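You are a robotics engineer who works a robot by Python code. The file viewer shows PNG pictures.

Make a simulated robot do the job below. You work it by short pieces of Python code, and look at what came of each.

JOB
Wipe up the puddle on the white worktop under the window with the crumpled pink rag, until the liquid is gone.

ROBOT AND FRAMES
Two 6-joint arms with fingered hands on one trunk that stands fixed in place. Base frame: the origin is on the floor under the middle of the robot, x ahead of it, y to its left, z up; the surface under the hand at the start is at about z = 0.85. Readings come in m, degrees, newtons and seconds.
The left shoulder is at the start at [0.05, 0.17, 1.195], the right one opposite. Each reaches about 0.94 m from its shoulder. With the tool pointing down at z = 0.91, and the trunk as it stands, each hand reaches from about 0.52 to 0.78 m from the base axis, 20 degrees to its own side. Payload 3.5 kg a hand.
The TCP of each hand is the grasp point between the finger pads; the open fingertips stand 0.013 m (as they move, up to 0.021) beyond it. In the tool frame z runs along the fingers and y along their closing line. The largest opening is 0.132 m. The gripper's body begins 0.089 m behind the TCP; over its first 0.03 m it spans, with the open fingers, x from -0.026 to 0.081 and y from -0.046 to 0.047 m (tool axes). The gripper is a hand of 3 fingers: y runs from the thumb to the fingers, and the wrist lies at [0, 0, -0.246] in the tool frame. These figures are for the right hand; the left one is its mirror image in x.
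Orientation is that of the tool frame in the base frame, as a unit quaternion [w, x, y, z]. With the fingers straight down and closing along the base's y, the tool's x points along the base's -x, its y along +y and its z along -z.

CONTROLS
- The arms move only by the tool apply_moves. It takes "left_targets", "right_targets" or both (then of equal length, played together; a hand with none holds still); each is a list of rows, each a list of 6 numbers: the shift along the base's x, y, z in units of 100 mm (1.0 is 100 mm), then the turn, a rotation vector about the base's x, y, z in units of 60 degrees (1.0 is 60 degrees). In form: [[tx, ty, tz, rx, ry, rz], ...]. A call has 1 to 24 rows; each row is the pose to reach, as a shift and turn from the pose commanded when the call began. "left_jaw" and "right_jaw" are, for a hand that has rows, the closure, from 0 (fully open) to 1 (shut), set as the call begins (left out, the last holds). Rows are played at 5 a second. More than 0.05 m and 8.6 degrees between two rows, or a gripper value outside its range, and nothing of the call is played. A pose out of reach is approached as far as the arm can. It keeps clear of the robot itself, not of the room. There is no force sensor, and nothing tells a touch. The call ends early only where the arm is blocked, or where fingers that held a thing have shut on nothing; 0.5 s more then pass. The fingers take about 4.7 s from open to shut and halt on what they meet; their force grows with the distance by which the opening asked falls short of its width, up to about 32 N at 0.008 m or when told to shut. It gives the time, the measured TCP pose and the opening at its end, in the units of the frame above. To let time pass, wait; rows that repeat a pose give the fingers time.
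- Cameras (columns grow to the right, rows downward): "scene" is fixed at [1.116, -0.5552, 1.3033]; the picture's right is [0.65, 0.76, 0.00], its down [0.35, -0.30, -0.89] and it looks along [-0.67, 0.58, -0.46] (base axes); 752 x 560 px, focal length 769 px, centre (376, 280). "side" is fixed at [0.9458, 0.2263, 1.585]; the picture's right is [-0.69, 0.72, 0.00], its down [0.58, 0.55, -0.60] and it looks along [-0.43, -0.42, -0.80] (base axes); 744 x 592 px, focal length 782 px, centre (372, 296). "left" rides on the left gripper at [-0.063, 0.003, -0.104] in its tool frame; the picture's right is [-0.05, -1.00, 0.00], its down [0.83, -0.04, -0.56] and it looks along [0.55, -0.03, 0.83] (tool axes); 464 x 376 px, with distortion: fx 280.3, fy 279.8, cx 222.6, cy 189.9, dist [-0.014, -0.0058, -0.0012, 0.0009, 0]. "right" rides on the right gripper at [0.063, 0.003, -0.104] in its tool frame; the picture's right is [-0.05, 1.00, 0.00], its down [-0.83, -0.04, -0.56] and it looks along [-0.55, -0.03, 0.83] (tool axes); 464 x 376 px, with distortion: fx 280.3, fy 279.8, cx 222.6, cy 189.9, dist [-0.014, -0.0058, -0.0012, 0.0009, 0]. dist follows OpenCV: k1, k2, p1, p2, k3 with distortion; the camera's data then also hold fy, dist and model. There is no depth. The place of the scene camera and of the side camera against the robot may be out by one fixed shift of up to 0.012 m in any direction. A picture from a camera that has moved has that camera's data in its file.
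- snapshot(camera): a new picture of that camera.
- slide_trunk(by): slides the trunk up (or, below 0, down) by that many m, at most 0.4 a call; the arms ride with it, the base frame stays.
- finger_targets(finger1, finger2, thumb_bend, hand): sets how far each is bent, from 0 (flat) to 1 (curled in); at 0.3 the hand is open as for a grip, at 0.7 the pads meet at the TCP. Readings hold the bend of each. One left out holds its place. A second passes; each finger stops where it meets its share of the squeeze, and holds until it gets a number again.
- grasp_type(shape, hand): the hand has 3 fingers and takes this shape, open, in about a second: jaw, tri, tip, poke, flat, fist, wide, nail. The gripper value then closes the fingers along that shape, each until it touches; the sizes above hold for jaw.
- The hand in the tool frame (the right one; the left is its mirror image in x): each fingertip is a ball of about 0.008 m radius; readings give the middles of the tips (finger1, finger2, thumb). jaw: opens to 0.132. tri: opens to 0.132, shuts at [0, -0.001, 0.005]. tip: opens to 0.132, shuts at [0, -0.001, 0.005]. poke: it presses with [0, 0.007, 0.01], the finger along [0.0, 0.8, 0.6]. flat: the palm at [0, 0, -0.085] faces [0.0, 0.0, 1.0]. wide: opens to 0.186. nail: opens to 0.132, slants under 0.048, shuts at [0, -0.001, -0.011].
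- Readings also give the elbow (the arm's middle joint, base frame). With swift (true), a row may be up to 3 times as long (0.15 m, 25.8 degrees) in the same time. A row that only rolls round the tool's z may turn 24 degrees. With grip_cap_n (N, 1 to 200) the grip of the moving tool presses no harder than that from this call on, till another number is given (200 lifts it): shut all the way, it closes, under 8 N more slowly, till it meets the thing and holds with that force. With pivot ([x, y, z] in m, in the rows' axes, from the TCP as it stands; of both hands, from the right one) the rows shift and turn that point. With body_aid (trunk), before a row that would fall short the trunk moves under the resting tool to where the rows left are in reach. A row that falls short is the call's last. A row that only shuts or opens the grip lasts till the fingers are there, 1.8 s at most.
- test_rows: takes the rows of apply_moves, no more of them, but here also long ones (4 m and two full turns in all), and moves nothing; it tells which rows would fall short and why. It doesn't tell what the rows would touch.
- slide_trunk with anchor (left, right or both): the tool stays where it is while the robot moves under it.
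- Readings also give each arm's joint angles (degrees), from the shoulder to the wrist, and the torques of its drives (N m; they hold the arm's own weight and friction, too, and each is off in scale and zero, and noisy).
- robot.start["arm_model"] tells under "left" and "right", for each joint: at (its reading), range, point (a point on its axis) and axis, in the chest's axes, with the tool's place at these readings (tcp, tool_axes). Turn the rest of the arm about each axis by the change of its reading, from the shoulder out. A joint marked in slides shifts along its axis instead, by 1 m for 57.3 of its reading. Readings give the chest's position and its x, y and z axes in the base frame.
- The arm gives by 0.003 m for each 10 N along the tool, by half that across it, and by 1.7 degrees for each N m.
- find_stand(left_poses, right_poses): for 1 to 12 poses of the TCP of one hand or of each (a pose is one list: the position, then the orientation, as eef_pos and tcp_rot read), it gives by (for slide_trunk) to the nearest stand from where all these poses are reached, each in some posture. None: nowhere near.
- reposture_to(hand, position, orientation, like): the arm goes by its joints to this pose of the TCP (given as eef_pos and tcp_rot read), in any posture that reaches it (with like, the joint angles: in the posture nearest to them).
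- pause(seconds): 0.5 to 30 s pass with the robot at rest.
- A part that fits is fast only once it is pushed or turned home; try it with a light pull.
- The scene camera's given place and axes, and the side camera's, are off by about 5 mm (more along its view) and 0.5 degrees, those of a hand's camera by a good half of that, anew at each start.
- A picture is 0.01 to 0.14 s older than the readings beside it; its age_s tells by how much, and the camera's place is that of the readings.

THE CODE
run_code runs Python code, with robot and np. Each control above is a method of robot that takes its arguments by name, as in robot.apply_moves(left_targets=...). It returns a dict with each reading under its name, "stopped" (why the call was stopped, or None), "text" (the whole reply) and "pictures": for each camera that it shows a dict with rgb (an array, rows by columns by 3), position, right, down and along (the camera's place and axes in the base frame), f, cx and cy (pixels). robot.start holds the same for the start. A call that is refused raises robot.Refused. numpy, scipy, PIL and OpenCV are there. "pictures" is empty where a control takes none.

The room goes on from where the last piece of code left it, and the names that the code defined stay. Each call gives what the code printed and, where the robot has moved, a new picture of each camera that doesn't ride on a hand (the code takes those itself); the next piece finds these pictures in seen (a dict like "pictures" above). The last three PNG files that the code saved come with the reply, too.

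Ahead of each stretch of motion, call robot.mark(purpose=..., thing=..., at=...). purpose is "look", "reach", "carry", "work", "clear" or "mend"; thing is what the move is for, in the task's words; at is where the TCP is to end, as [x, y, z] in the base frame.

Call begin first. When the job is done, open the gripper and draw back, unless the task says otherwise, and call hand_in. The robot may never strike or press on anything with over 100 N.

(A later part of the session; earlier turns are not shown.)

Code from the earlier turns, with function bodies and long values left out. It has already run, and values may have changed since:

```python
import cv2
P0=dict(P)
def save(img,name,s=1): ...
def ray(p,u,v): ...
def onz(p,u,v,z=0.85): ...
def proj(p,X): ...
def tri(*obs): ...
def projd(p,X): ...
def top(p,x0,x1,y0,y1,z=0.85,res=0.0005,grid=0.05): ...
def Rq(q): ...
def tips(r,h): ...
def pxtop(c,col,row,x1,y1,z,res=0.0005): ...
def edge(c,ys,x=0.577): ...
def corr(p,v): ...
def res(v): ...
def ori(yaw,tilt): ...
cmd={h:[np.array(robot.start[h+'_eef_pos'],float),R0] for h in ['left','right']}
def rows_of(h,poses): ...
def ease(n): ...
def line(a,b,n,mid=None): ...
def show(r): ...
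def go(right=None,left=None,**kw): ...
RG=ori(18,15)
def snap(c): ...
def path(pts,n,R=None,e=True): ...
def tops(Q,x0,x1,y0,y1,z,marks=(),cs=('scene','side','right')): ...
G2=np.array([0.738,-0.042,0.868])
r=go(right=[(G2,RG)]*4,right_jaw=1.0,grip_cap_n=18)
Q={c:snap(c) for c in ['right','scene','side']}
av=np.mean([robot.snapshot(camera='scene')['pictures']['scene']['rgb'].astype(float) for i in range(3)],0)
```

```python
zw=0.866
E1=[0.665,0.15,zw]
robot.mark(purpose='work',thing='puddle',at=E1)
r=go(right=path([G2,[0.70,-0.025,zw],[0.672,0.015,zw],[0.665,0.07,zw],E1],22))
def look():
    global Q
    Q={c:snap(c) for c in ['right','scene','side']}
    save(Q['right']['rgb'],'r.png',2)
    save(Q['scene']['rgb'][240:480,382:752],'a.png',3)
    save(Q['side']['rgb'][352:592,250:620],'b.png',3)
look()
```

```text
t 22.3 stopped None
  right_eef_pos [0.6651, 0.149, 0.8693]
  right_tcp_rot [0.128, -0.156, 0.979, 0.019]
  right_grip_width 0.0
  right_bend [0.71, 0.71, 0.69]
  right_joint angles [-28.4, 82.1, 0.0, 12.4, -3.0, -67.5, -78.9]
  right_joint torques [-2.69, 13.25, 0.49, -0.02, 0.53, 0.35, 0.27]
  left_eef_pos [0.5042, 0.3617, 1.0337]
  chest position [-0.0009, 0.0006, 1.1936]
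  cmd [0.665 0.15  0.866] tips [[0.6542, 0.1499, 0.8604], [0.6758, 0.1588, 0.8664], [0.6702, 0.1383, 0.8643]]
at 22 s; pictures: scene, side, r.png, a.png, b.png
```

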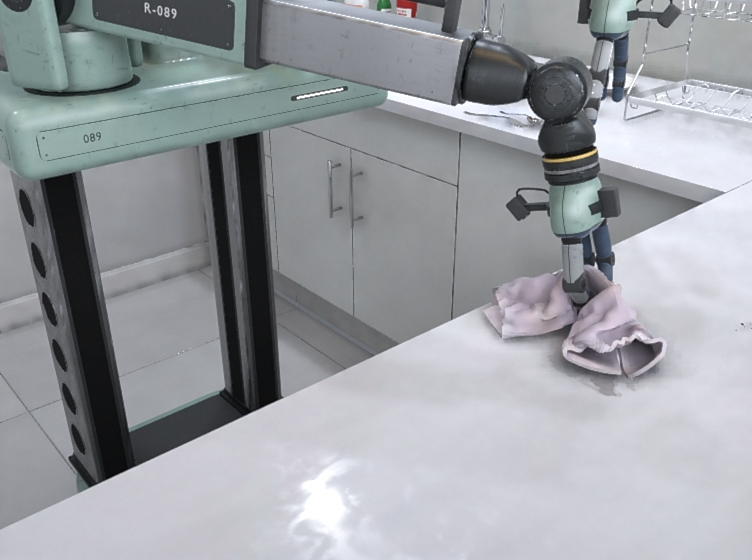

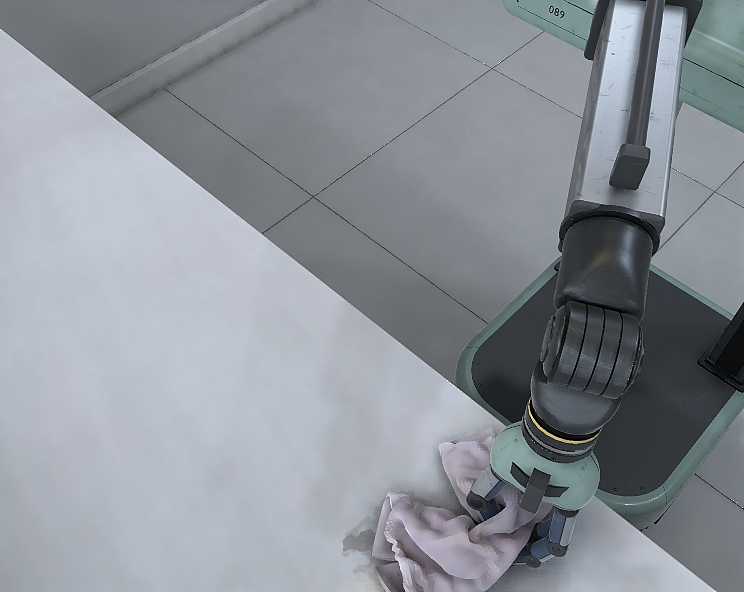

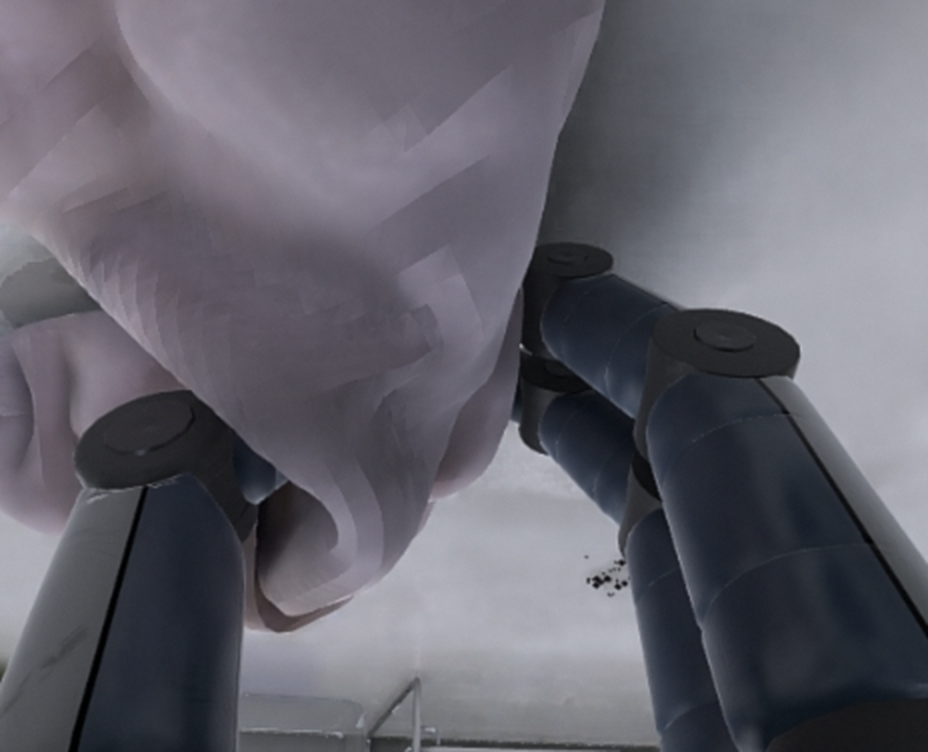

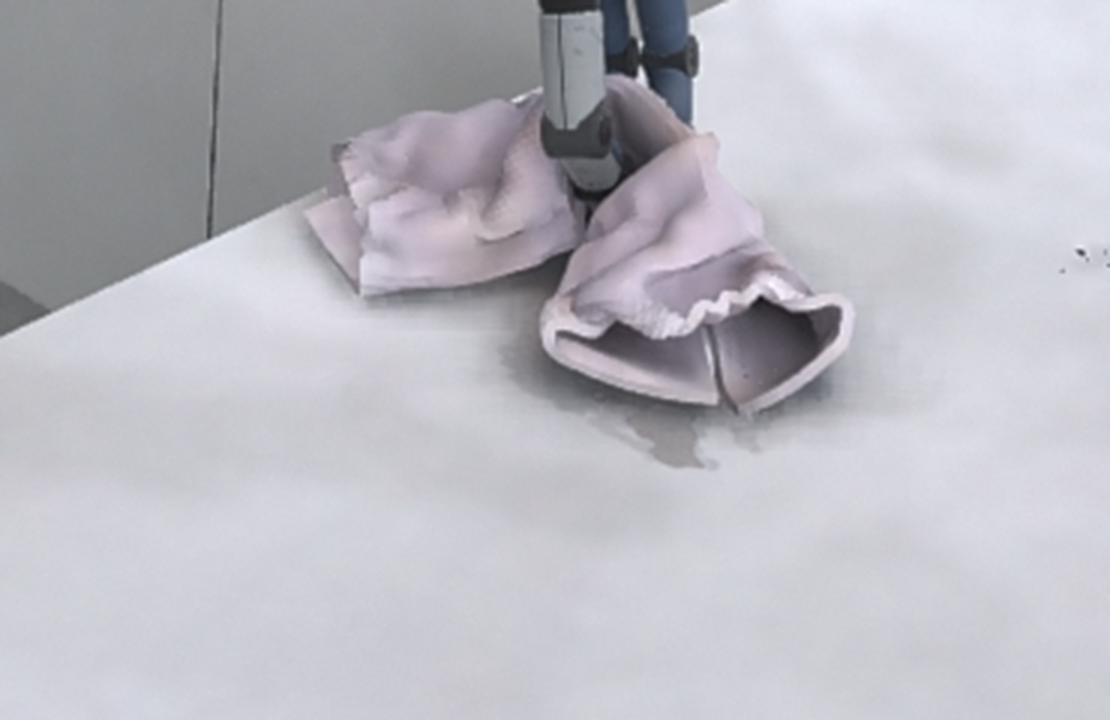

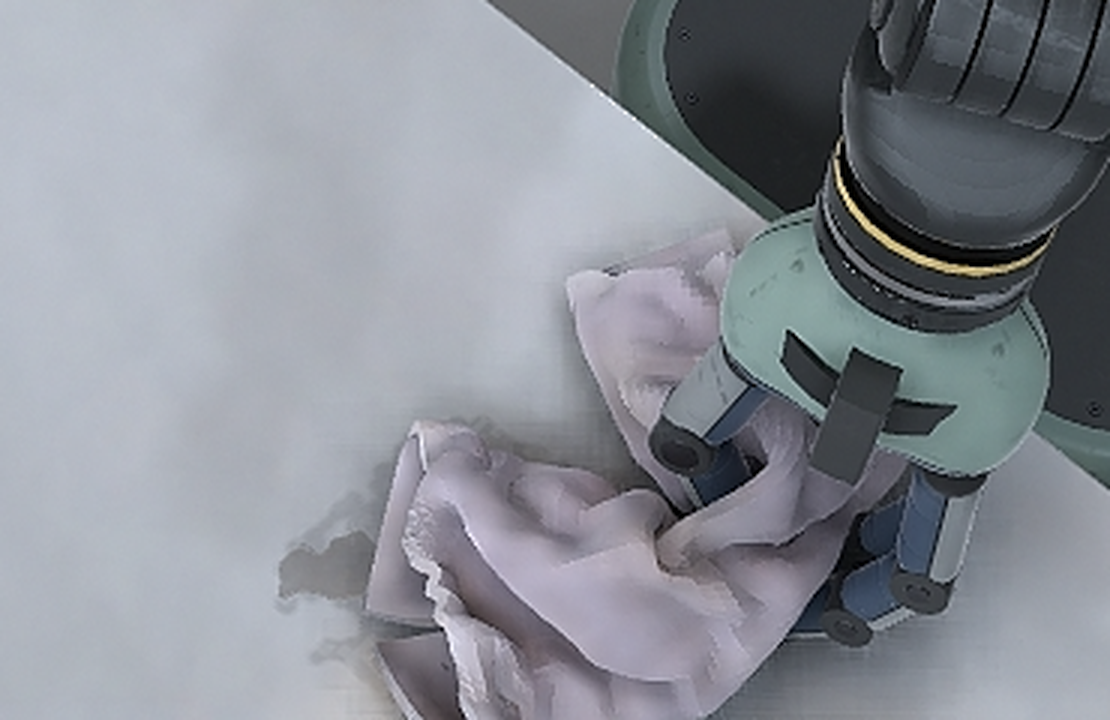

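```python
E2=[0.72,-0.07,zw]
p=path([E1,[0.675,0.175,zw],[0.70,0.18,zw],[0.72,0.15,zw],[0.725,0.08,zw],[0.725,0.0,zw],E2],24)
t=robot.test_rows(right_targets=rows_of('right',p))['text'];print(t)
if 'every row is in reach' in t:
    robot.mark(purpose='work',thing='puddle',at=E2)
    r=go(right=p);look()
```

```text
every row is in reach
right fingertips at the last pose, as now bent (base frame): [[0.71, -0.069, 0.858], [0.731, -0.061, 0.865], [0.725, -0.081, 0.863]]
t 27.6 stopped None
  right_eef_pos [0.7207, -0.0691, 0.869]
  right_tcp_rot [0.128, -0.157, 0.979, 0.021]
  right_grip_width 0.0
  right_bend [0.71, 0.71, 0.69]
  right_joint angles [-7.5, 81.9, 0.0, 11.5, 3.0, -67.2, -101.4]
  right_joint torques [0.89, 12.17, 0.6, -2.19, -0.55, -0.11, 0.14]
  left_eef_pos [0.5055, 0.3617, 1.0338]
  chest position [-0.0008, 0.0008, 1.1937]
  cmd [ 0.72  -0.07   0.866] tips [[0.7103, -0.0668, 0.8603], [0.7314, -0.0593, 0.8661], [0.7259, -0.0798, 0.8639]]
at 28 s; pictures: scene, side, r.png, a.png, b.png
```

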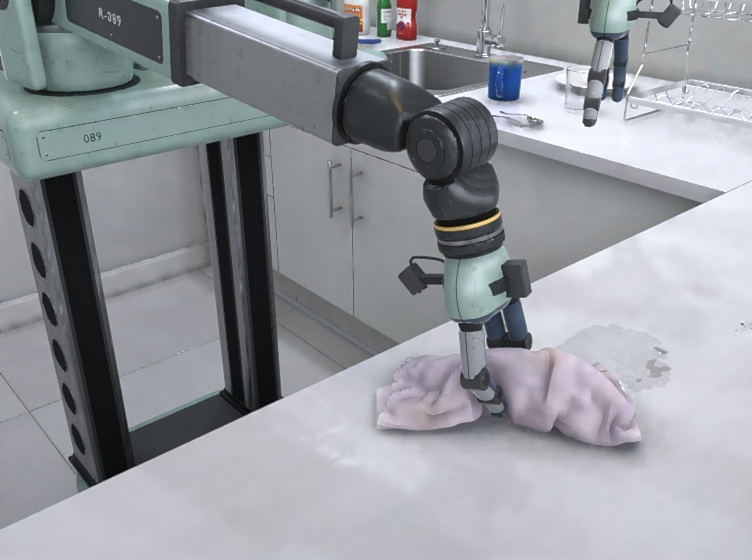

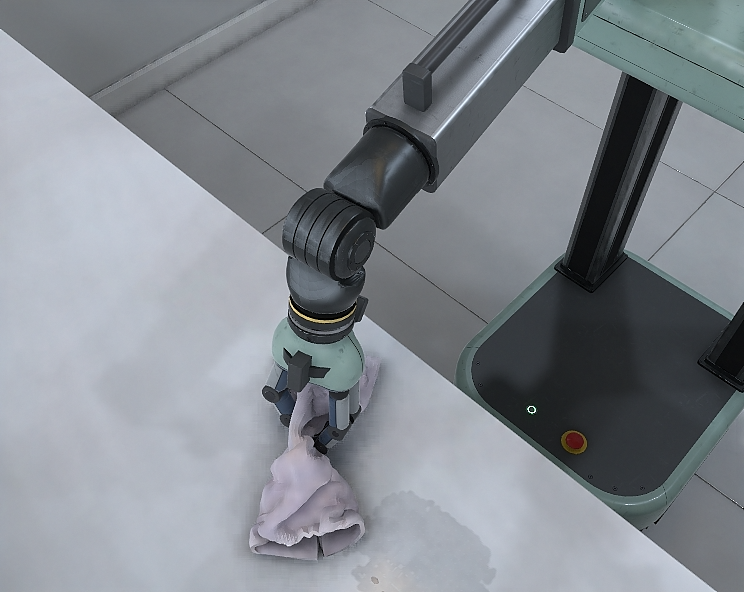

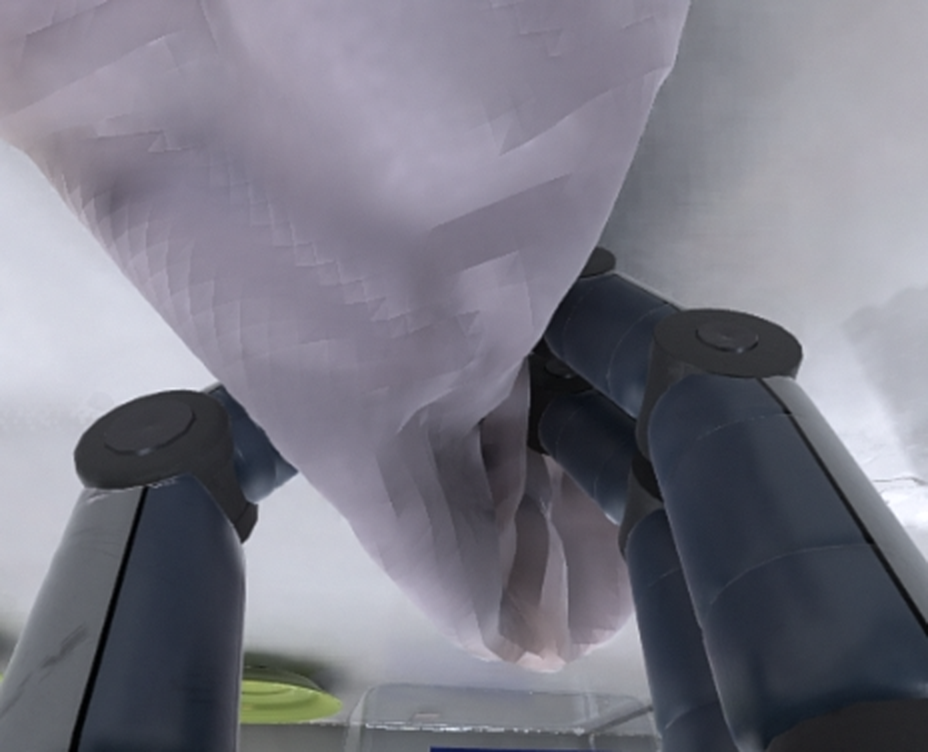

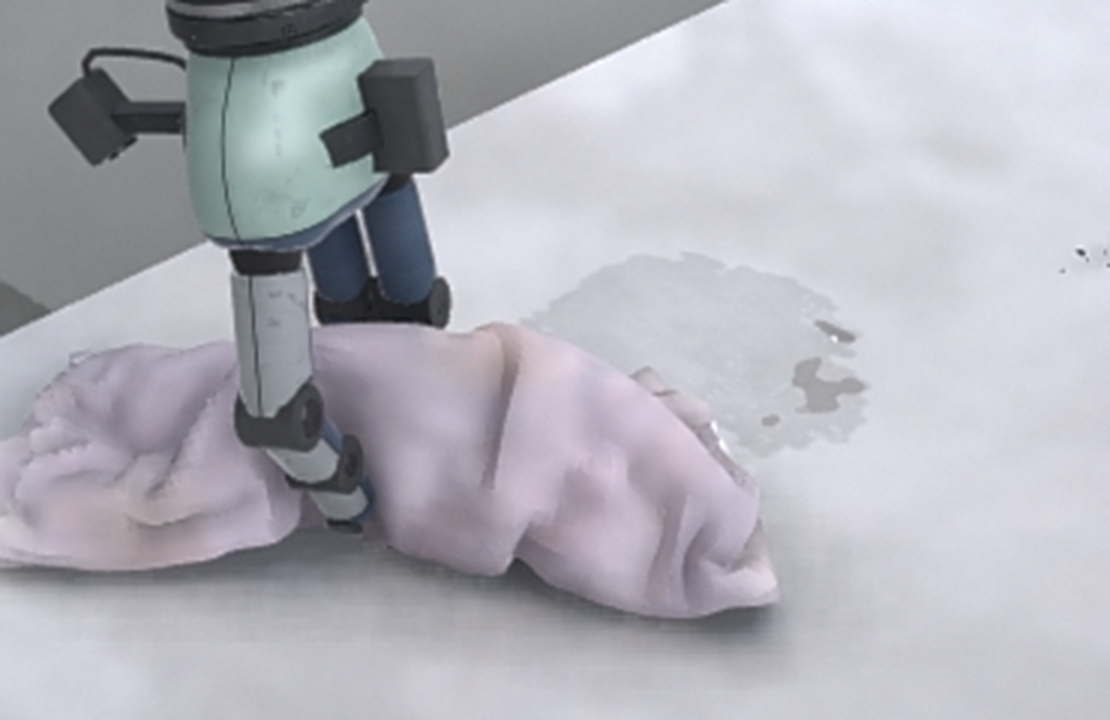

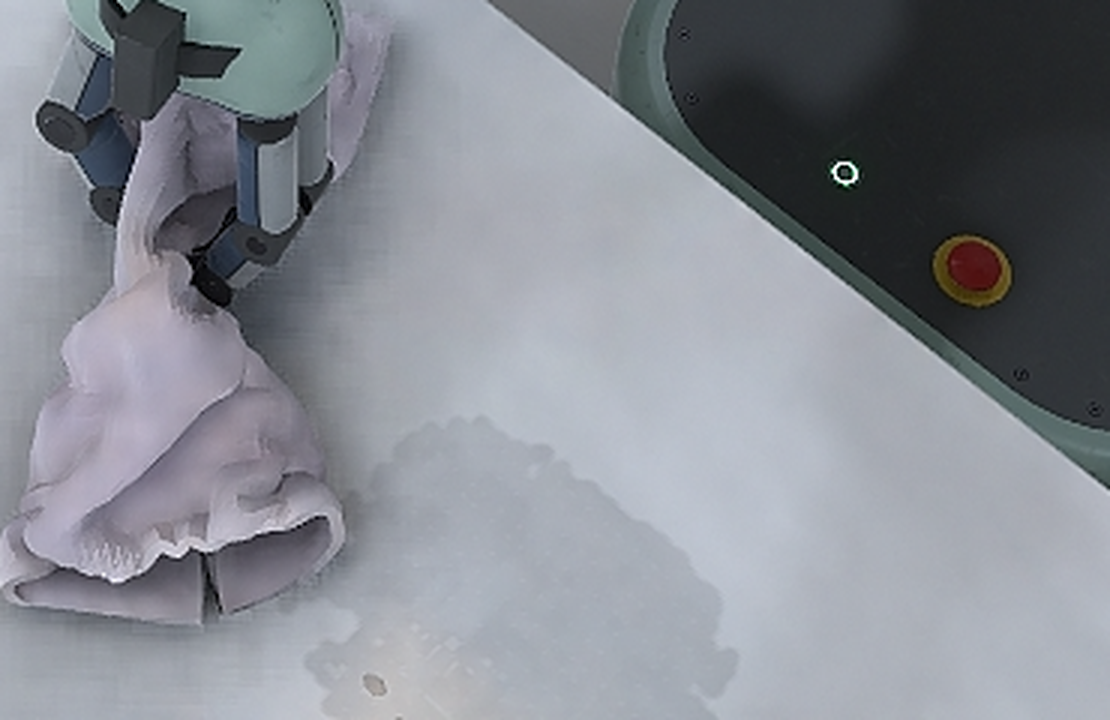

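```python
def enh(im,lo=140,hi=225): return np.clip((im.astype(float)-lo)*255/(hi-lo),0,255)
save(enh(tops(Q,0.6,0.9,-0.08,0.3,0.85,cs=('scene','side'))),'top.png')
for q in [[0.735,0.18,zw],[0.72,0.2,zw],[0.76,0.12,zw],[0.77,0.08,zw],[0.785,0.03,zw]]:
    print(q,robot.test_rows(right_targets=rows_of('right',[(q,RG)]))['text'][:150])
```

```text
[0.735, 0.18, 0.866] right hand would fall short: row 1 (row 1: joint 3 at its end (1 is at the shoulder); short by 0.029 m and 0.0 degrees; no clear posture reaches the l
[0.72, 0.2, 0.866] right hand would fall short: row 1 (row 1: joint 3 at its end (1 is at the shoulder); short by 0.023 m and 0.0 degrees; no clear posture reaches the l
[0.76, 0.12, 0.866] right hand would fall short: row 1 (row 1: joint 3 at its end (1 is at the shoulder); short by 0.021 m and 0.0 degrees; no clear posture reaches the l
[0.77, 0.08, 0.866] right hand would fall short: row 1 (row 1: joint 3 at its end (1 is at the shoulder); short by 0.011 m and 0.0 degrees; no clear posture reaches the l
[0.785, 0.03, 0.866] right hand would fall short: row 1 (row 1: joint 3 at its end (1 is at the shoulder); short by 0.009 m and 0.0 degrees; the last pose is in reach with
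at 28 s; pictures: scene, side, top.png
```

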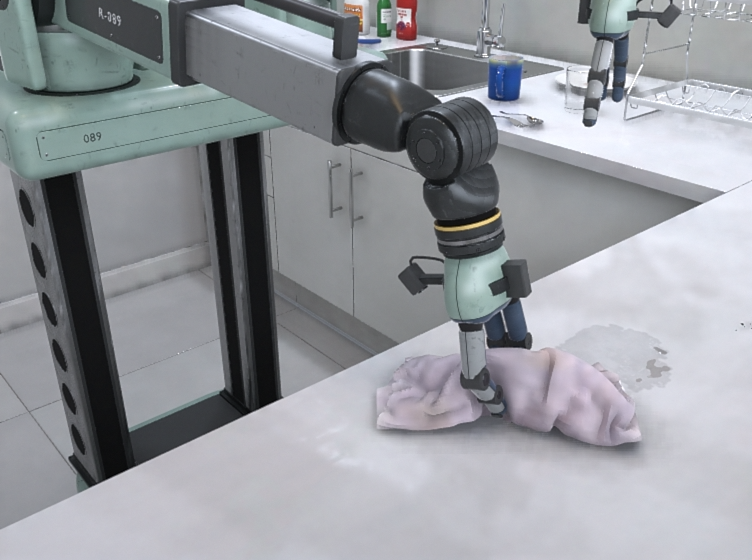

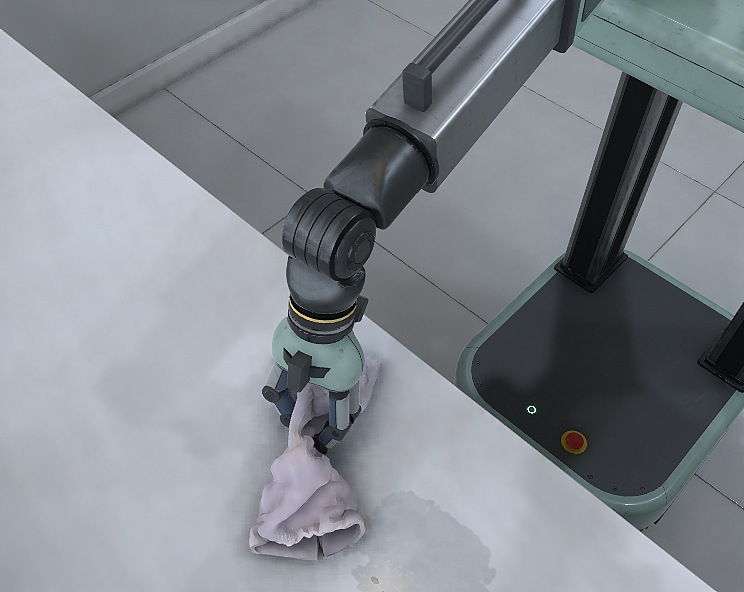

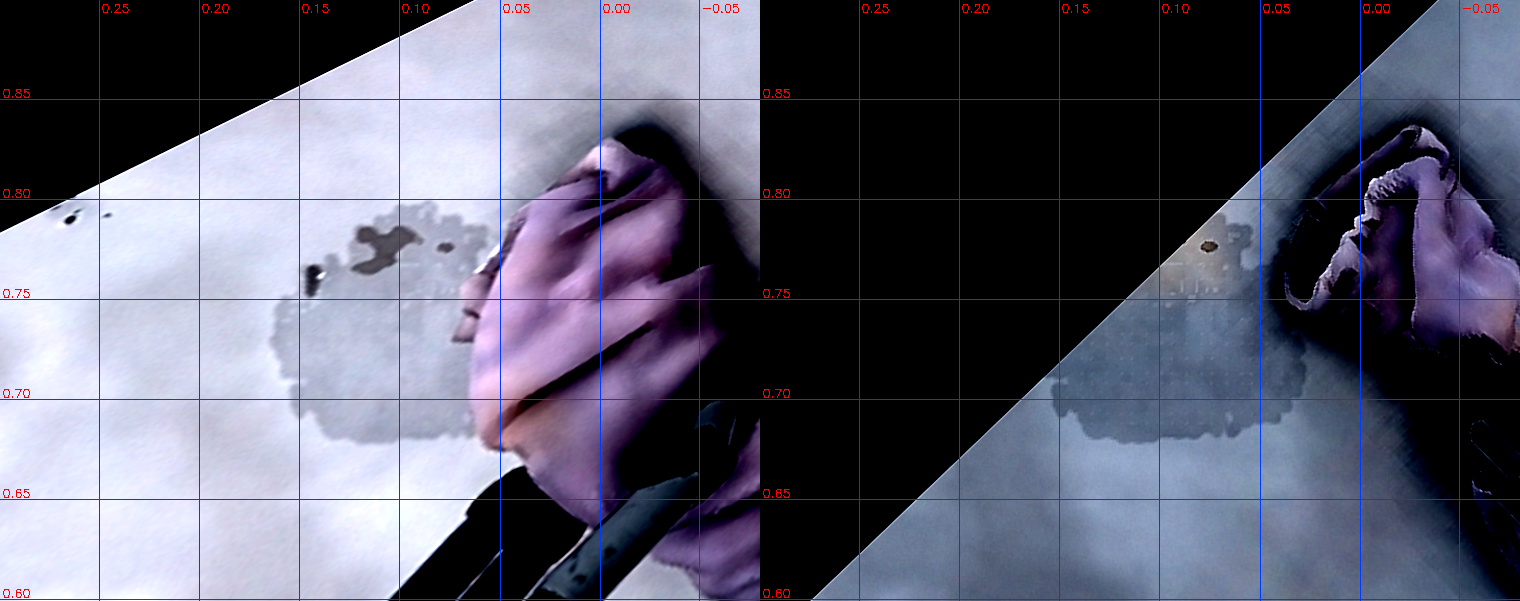

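```python
E3=[0.668,0.22,zw];E4=[0.70,-0.11,zw]
p=path([E2,[0.695,-0.01,zw],[0.68,0.07,zw],[0.68,0.16,zw],E3],24)
t=robot.test_rows(right_targets=rows_of('right',p))['text'];print(t)
if 'every row is in reach' in t:
    robot.mark(purpose='work',thing='puddle',at=E3)
    r=go(right=p)
    mid=snap('scene');
    robot.mark(purpose='work',thing='puddle',at=E4)
    r=go(right=path([E3,[0.655,0.17,zw],[0.668,0.10,zw],[0.688,0.03,zw],[0.695,-0.04,zw],E4],24))
    look()
    save(mid['rgb'][240:480,382:752],'r.png',3)
    save(enh(tops(Q,0.6,0.9,-0.08,0.3,0.85,cs=('scene','side'))),'top.png')
```

```text
every row is in reach
right fingertips at the last pose, as now bent (base frame): [[0.657, 0.222, 0.858], [0.679, 0.229, 0.865], [0.673, 0.209, 0.863]]
t 32.8 stopped None
  right_eef_pos [0.6687, 0.2176, 0.869]
  right_tcp_rot [0.129, -0.154, 0.979, 0.019]
  right_grip_width 0.0
  right_bend [0.71, 0.71, 0.69]
  right_joint angles [-33.4, 82.6, 0.0, 14.6, -4.4, -68.3, -73.5]
  right_joint torques [-3.14, 14.25, 0.66, -0.26, 0.52, 0.21, 0.26]
  left_eef_pos [0.5056, 0.3616, 1.0339]
  chest position [-0.0008, 0.0007, 1.1937]
  cmd [0.668 0.22  0.866] tips [[0.6576, 0.2187, 0.8601], [0.6794, 0.2274, 0.8661], [0.6738, 0.2068, 0.864]]
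t 38.3 stopped None
  right_eef_pos [0.6994, -0.1077, 0.8692]
  right_tcp_rot [0.128, -0.156, 0.979, 0.021]
  right_grip_width 0.0
  right_bend [0.71, 0.71, 0.69]
  right_joint angles [-4.0, 81.6, 0.0, 10.1, 4.0, -67.1, -105.2]
  right_joint torques [0.76, 11.75, 0.78, -1.08, -0.54, 0.11, 0.09]
  left_eef_pos [0.5055, 0.3617, 1.0338]
  chest position [-0.0009, 0.0008, 1.1936]
  cmd [ 0.7   -0.11   0.866] tips [[0.6888, -0.1056, 0.8611], [0.7101, -0.0979, 0.8663], [0.7045, -0.1184, 0.8641]]
at 38 s; pictures: scene, side, b.png, r.png, top.png
```

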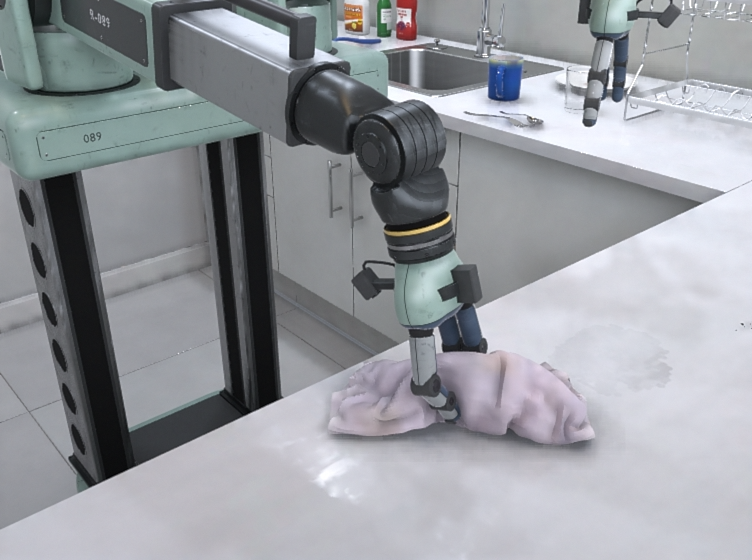

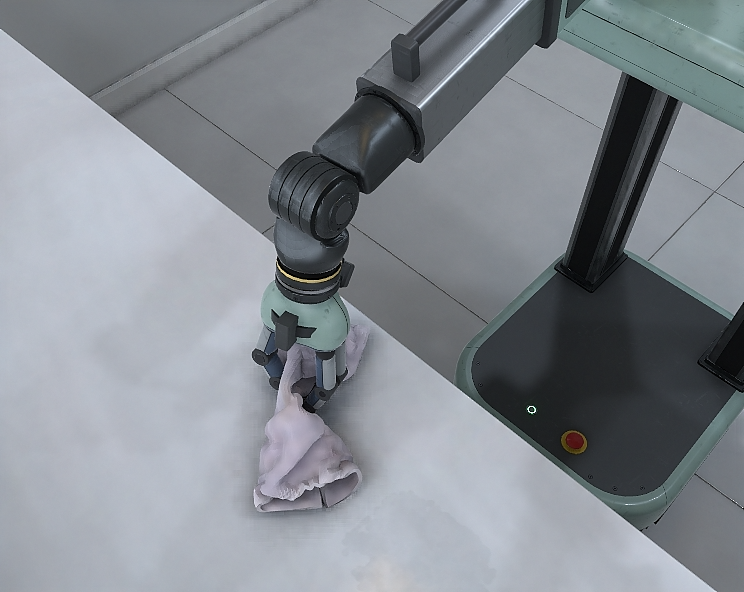

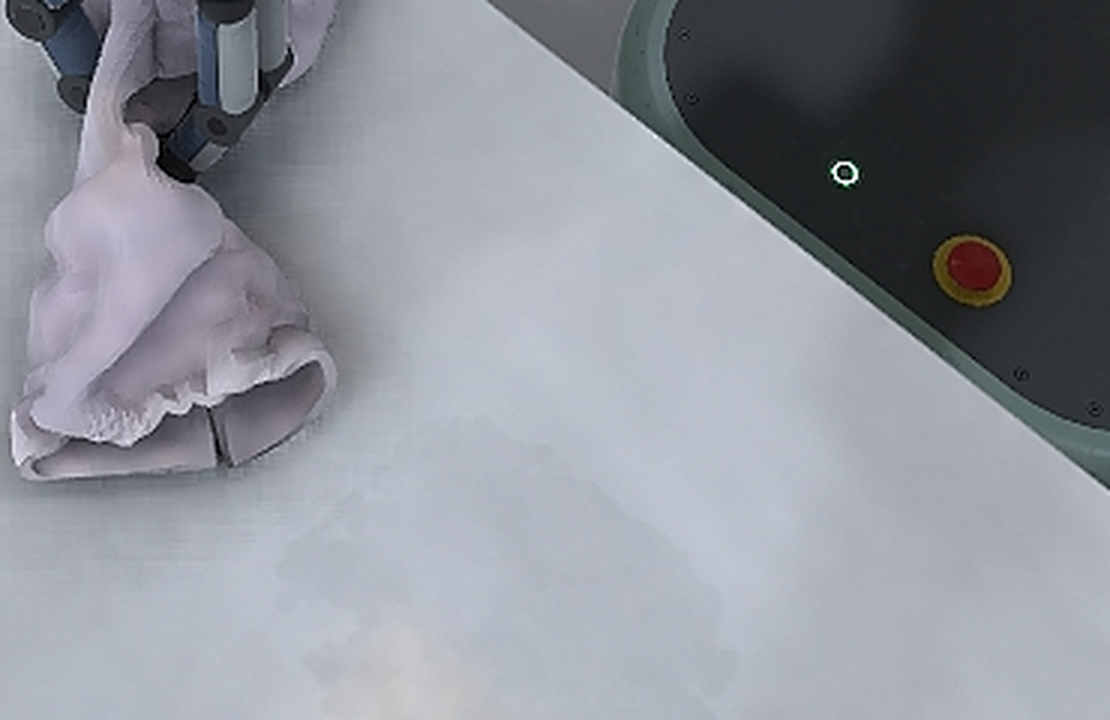

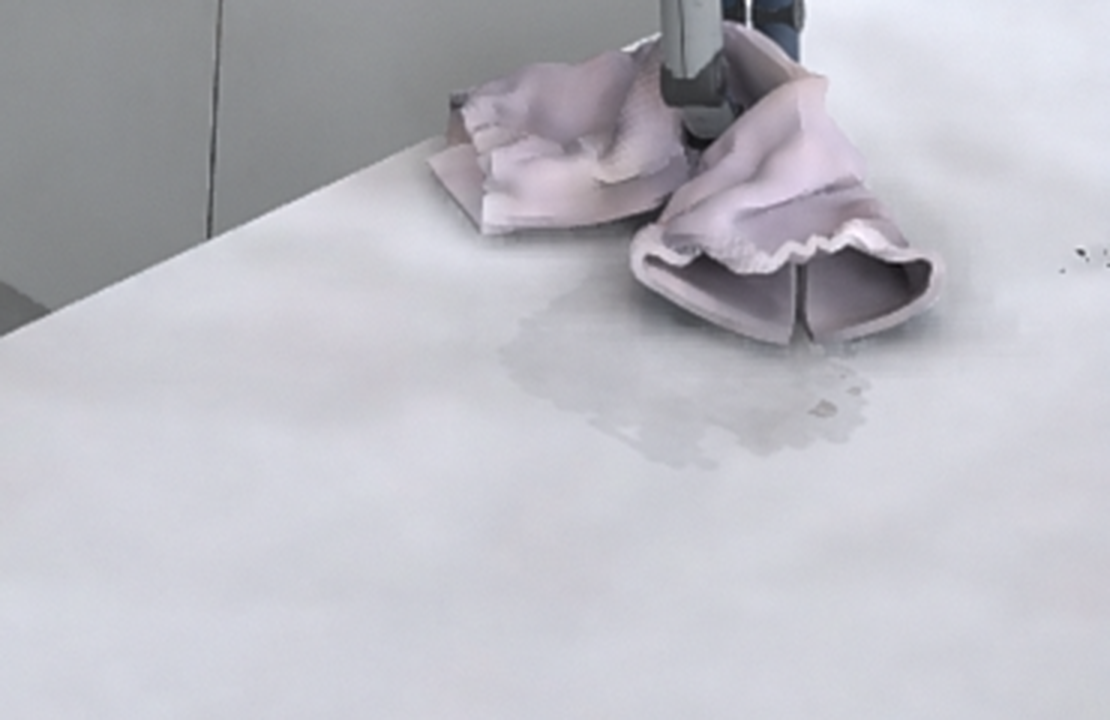

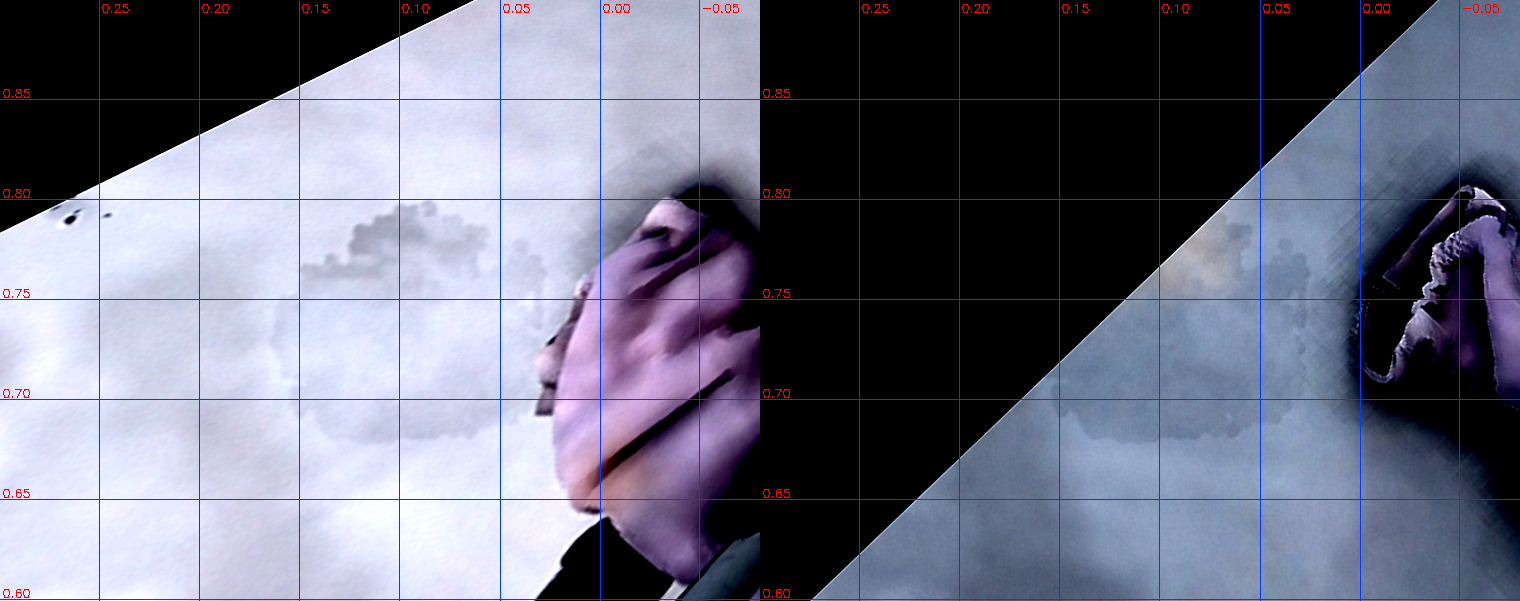

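```python
E5=[0.68,0.21,zw];E6=[0.73,-0.13,zw]
p=path([E4,[0.718,-0.02,zw],[0.722,0.07,zw],[0.72,0.135,zw],[0.702,0.177,zw],E5],22)
t=robot.test_rows(right_targets=rows_of('right',p))['text'];print(t)
if 'every row is in reach' in t:
    robot.mark(purpose='work',thing='puddle',at=E5)
    r=go(right=p)
    mid=snap('scene');
    robot.mark(purpose='work',thing='puddle',at=E6)
    r=go(right=path([E5,[0.695,0.16,zw],[0.71,0.10,zw],[0.725,0.03,zw],[0.73,-0.04,zw],E6],22))
    look()
    save(mid['rgb'][240:480,382:752],'r.png',3)
    save(enh(tops(Q,0.56,0.9,-0.08,0.3,0.85,cs=('scene','side'))),'top.png')
```

```text
every row is in reach
right fingertips at the last pose, as now bent (base frame): [[0.669, 0.212, 0.858], [0.691, 0.219, 0.865], [0.685, 0.199, 0.863]]
t 43.2 stopped None
  right_eef_pos [0.6806, 0.2086, 0.868]
  right_tcp_rot [0.129, -0.156, 0.979, 0.02]
  right_grip_width 0.0
  right_bend [0.71, 0.71, 0.69]
  right_joint angles [-32.3, 82.6, 0.0, 14.8, -4.0, -68.2, -74.8]
  right_joint torques [-2.36, 14.92, 0.63, -1.61, 0.41, 0.01, 0.25]
  left_eef_pos [0.5057, 0.3617, 1.0337]
  chest position [-0.0006, 0.0008, 1.1936]
  cmd [0.68  0.21  0.866] tips [[0.67, 0.2107, 0.8599], [0.6913, 0.2184, 0.8651], [0.6858, 0.1979, 0.8629]]
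t 48.2 stopped None
  right_eef_pos [0.7303, -0.1298, 0.8703]
  right_tcp_rot [0.129, -0.156, 0.979, 0.021]
  right_grip_width 0.0
  right_bend [0.71, 0.71, 0.69]
  right_joint angles [-1.9, 82.1, 0.0, 11.8, 4.5, -67.7, -107.3]
  right_joint torques [-0.8, 15.87, 0.46, -1.53, -0.1, 0.27, 0.18]
  left_eef_pos [0.5058, 0.3615, 1.0338]
  chest position [-0.0005, 0.0005, 1.1936]
  cmd [ 0.73  -0.13   0.866] tips [[0.7197, -0.1277, 0.8622], [0.7408, -0.12, 0.8677], [0.7355, -0.1405, 0.8652]]
at 48 s; pictures: scene, side, b.png, r.png, top.png
```

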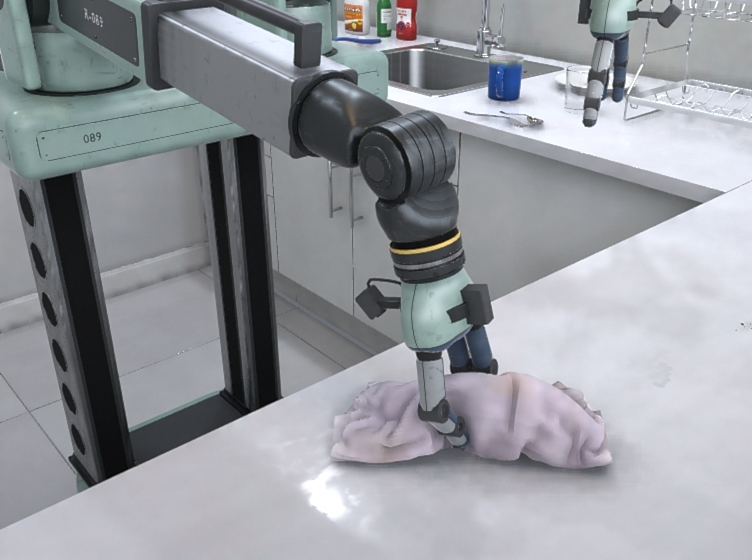

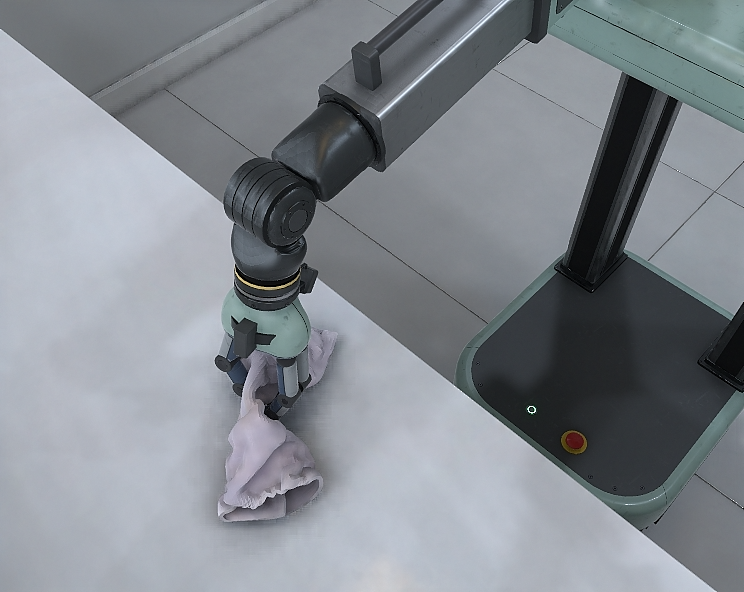

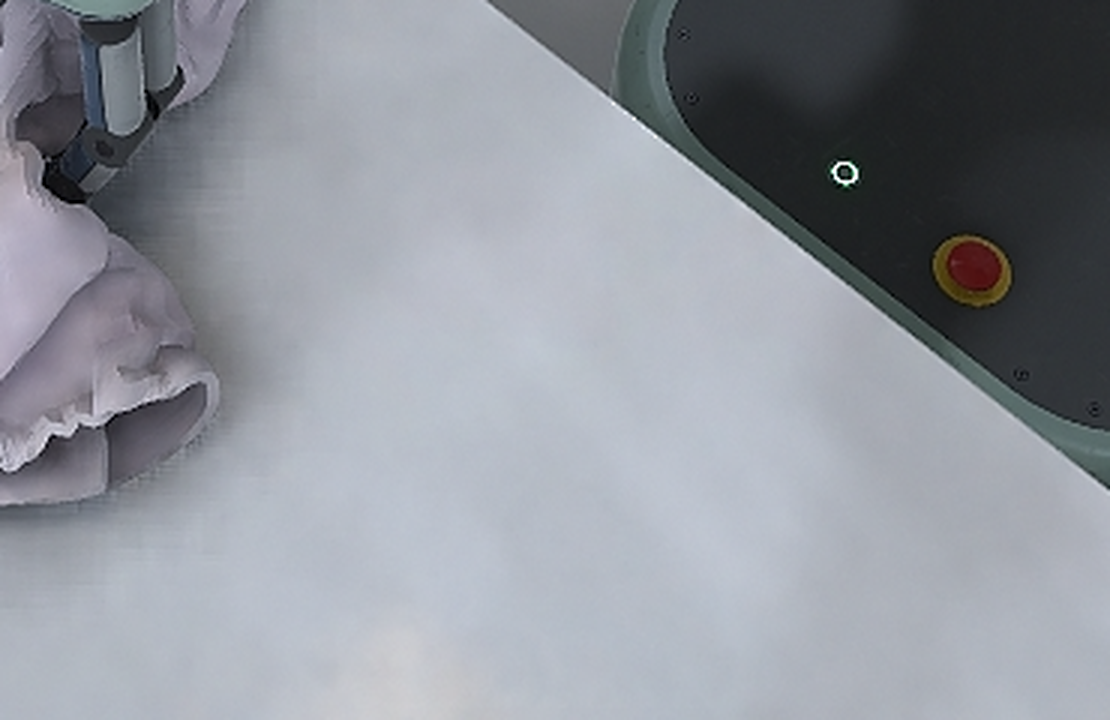

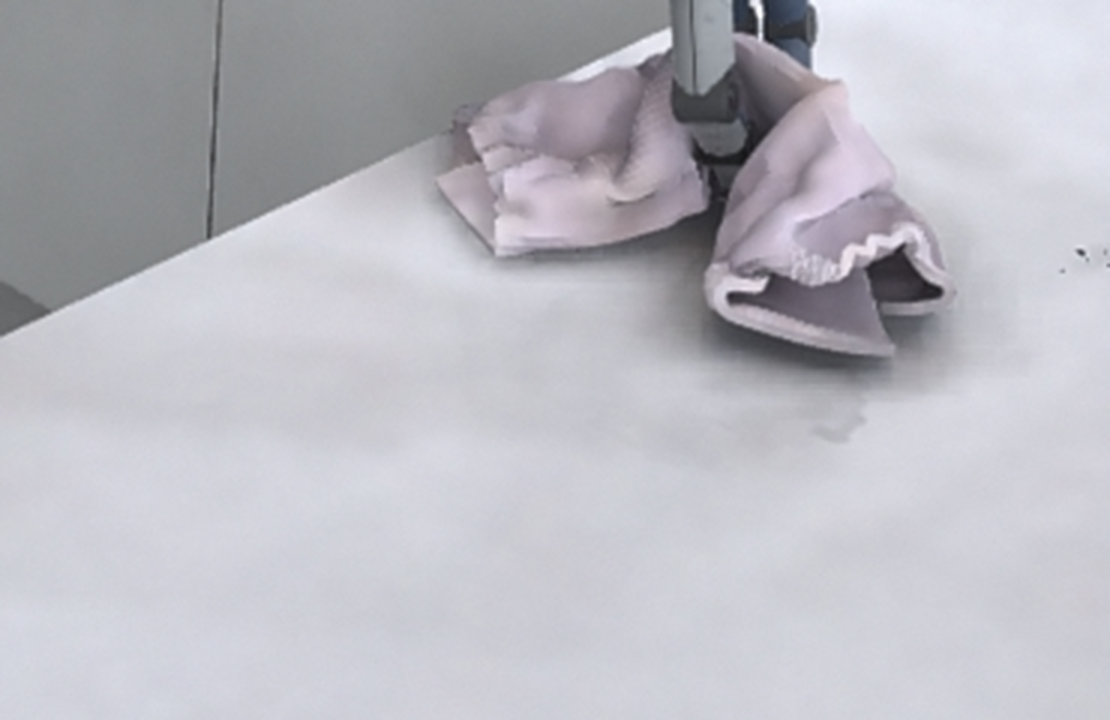

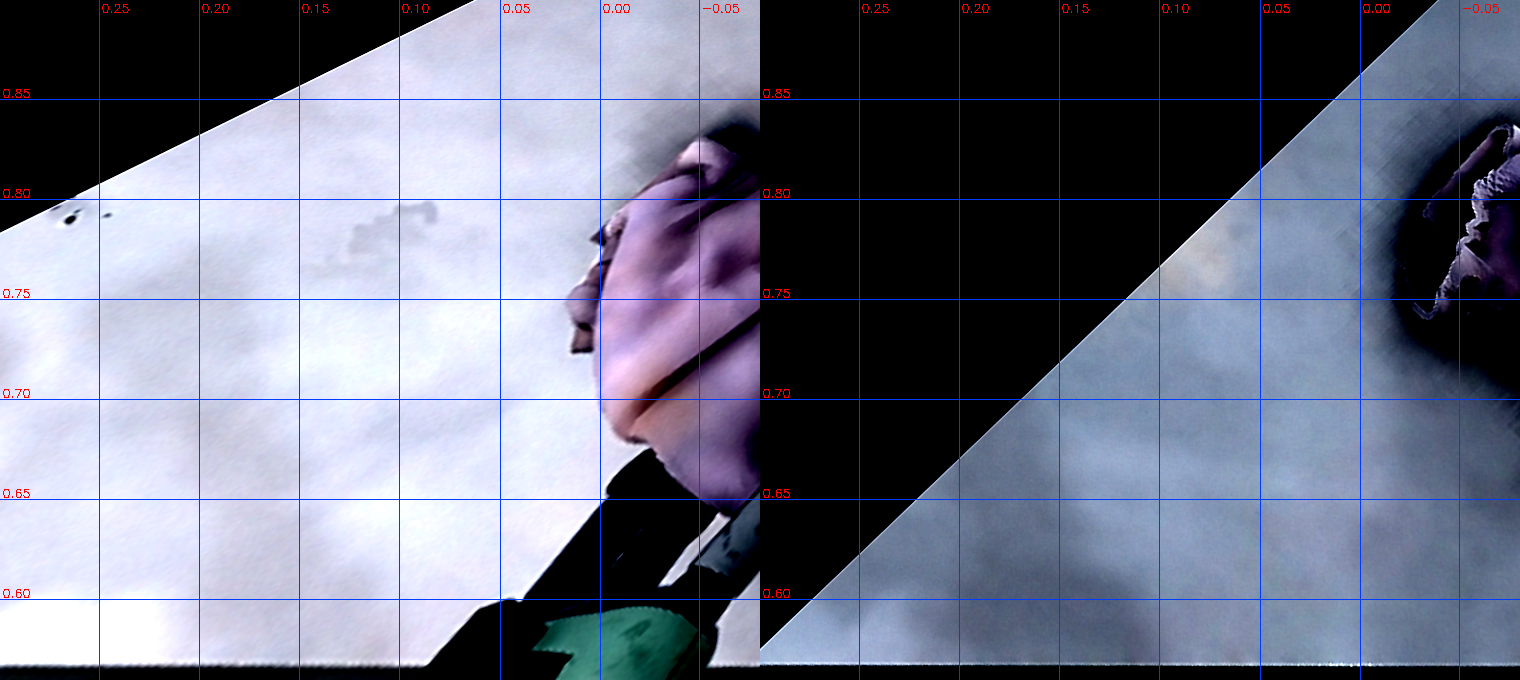

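```python
H=np.array([0.752,-0.245,0.870])
robot.mark(purpose='carry',thing='crumpled pink rag',at=H.tolist())
r=go(right=path([E6,[0.735,-0.16,0.881],[0.747,-0.22,0.881],H],7))
U=np.array([0.70,-0.26,1.01])
robot.mark(purpose='clear',thing='crumpled pink rag',at=U.tolist())
r=go(right=[(H,RG)]*2,right_jaw=0.22)
Q={c:snap(c) for c in ['right','scene','side']}
save(Q['right']['rgb'],'r.png',2)
save(Q['scene']['rgb'][330:560,220:590],'a.png',3)
save(Q['side']['rgb'][220:490,50:320],'b.png',3.5)
```

```text
t 50.2 stopped None
  right_eef_pos [0.7517, -0.2442, 0.8711]
  right_tcp_rot [0.129, -0.156, 0.979, 0.021]
  right_grip_width 0.0
  right_bend [0.71, 0.71, 0.69]
  right_joint angles [8.4, 82.6, 0.0, 13.3, 7.1, -69.3, -118.2]
  right_joint torques [-0.58, 16.14, 0.51, -2.2, -0.03, 0.36, 0.14]
  left_eef_pos [0.5059, 0.3613, 1.0338]
  chest position [-0.0004, 0.0004, 1.1936]
  cmd [ 0.752 -0.245  0.87 ] tips [[0.7411, -0.2421, 0.863], [0.7622, -0.2344, 0.8685], [0.7569, -0.2549, 0.866]]
t 51.7 stopped None
  right_eef_pos [0.7516, -0.2445, 0.8708]
  right_tcp_rot [0.129, -0.156, 0.979, 0.02]
  right_grip_width 0.1458
  right_bend [0.24, 0.24, 0.21]
  right_joint angles [8.4, 82.6, 0.0, 13.3, 7.0, -69.3, -118.2]
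  right_joint torques [-1.1, 16.68, 0.56, -2.04, 0.18, 0.27, 0.21]
  left_eef_pos [0.5059, 0.3612, 1.0338]
  chest position [-0.0004, 0.0003, 1.1936]
  cmd [ 0.752 -0.245  0.87 ] tips [[0.7164, -0.1704, 0.8657], [0.7384, -0.1647, 0.872], [0.7772, -0.3217, 0.8699]]
at 52 s; pictures: scene, side, r.png, a.png, b.png
```

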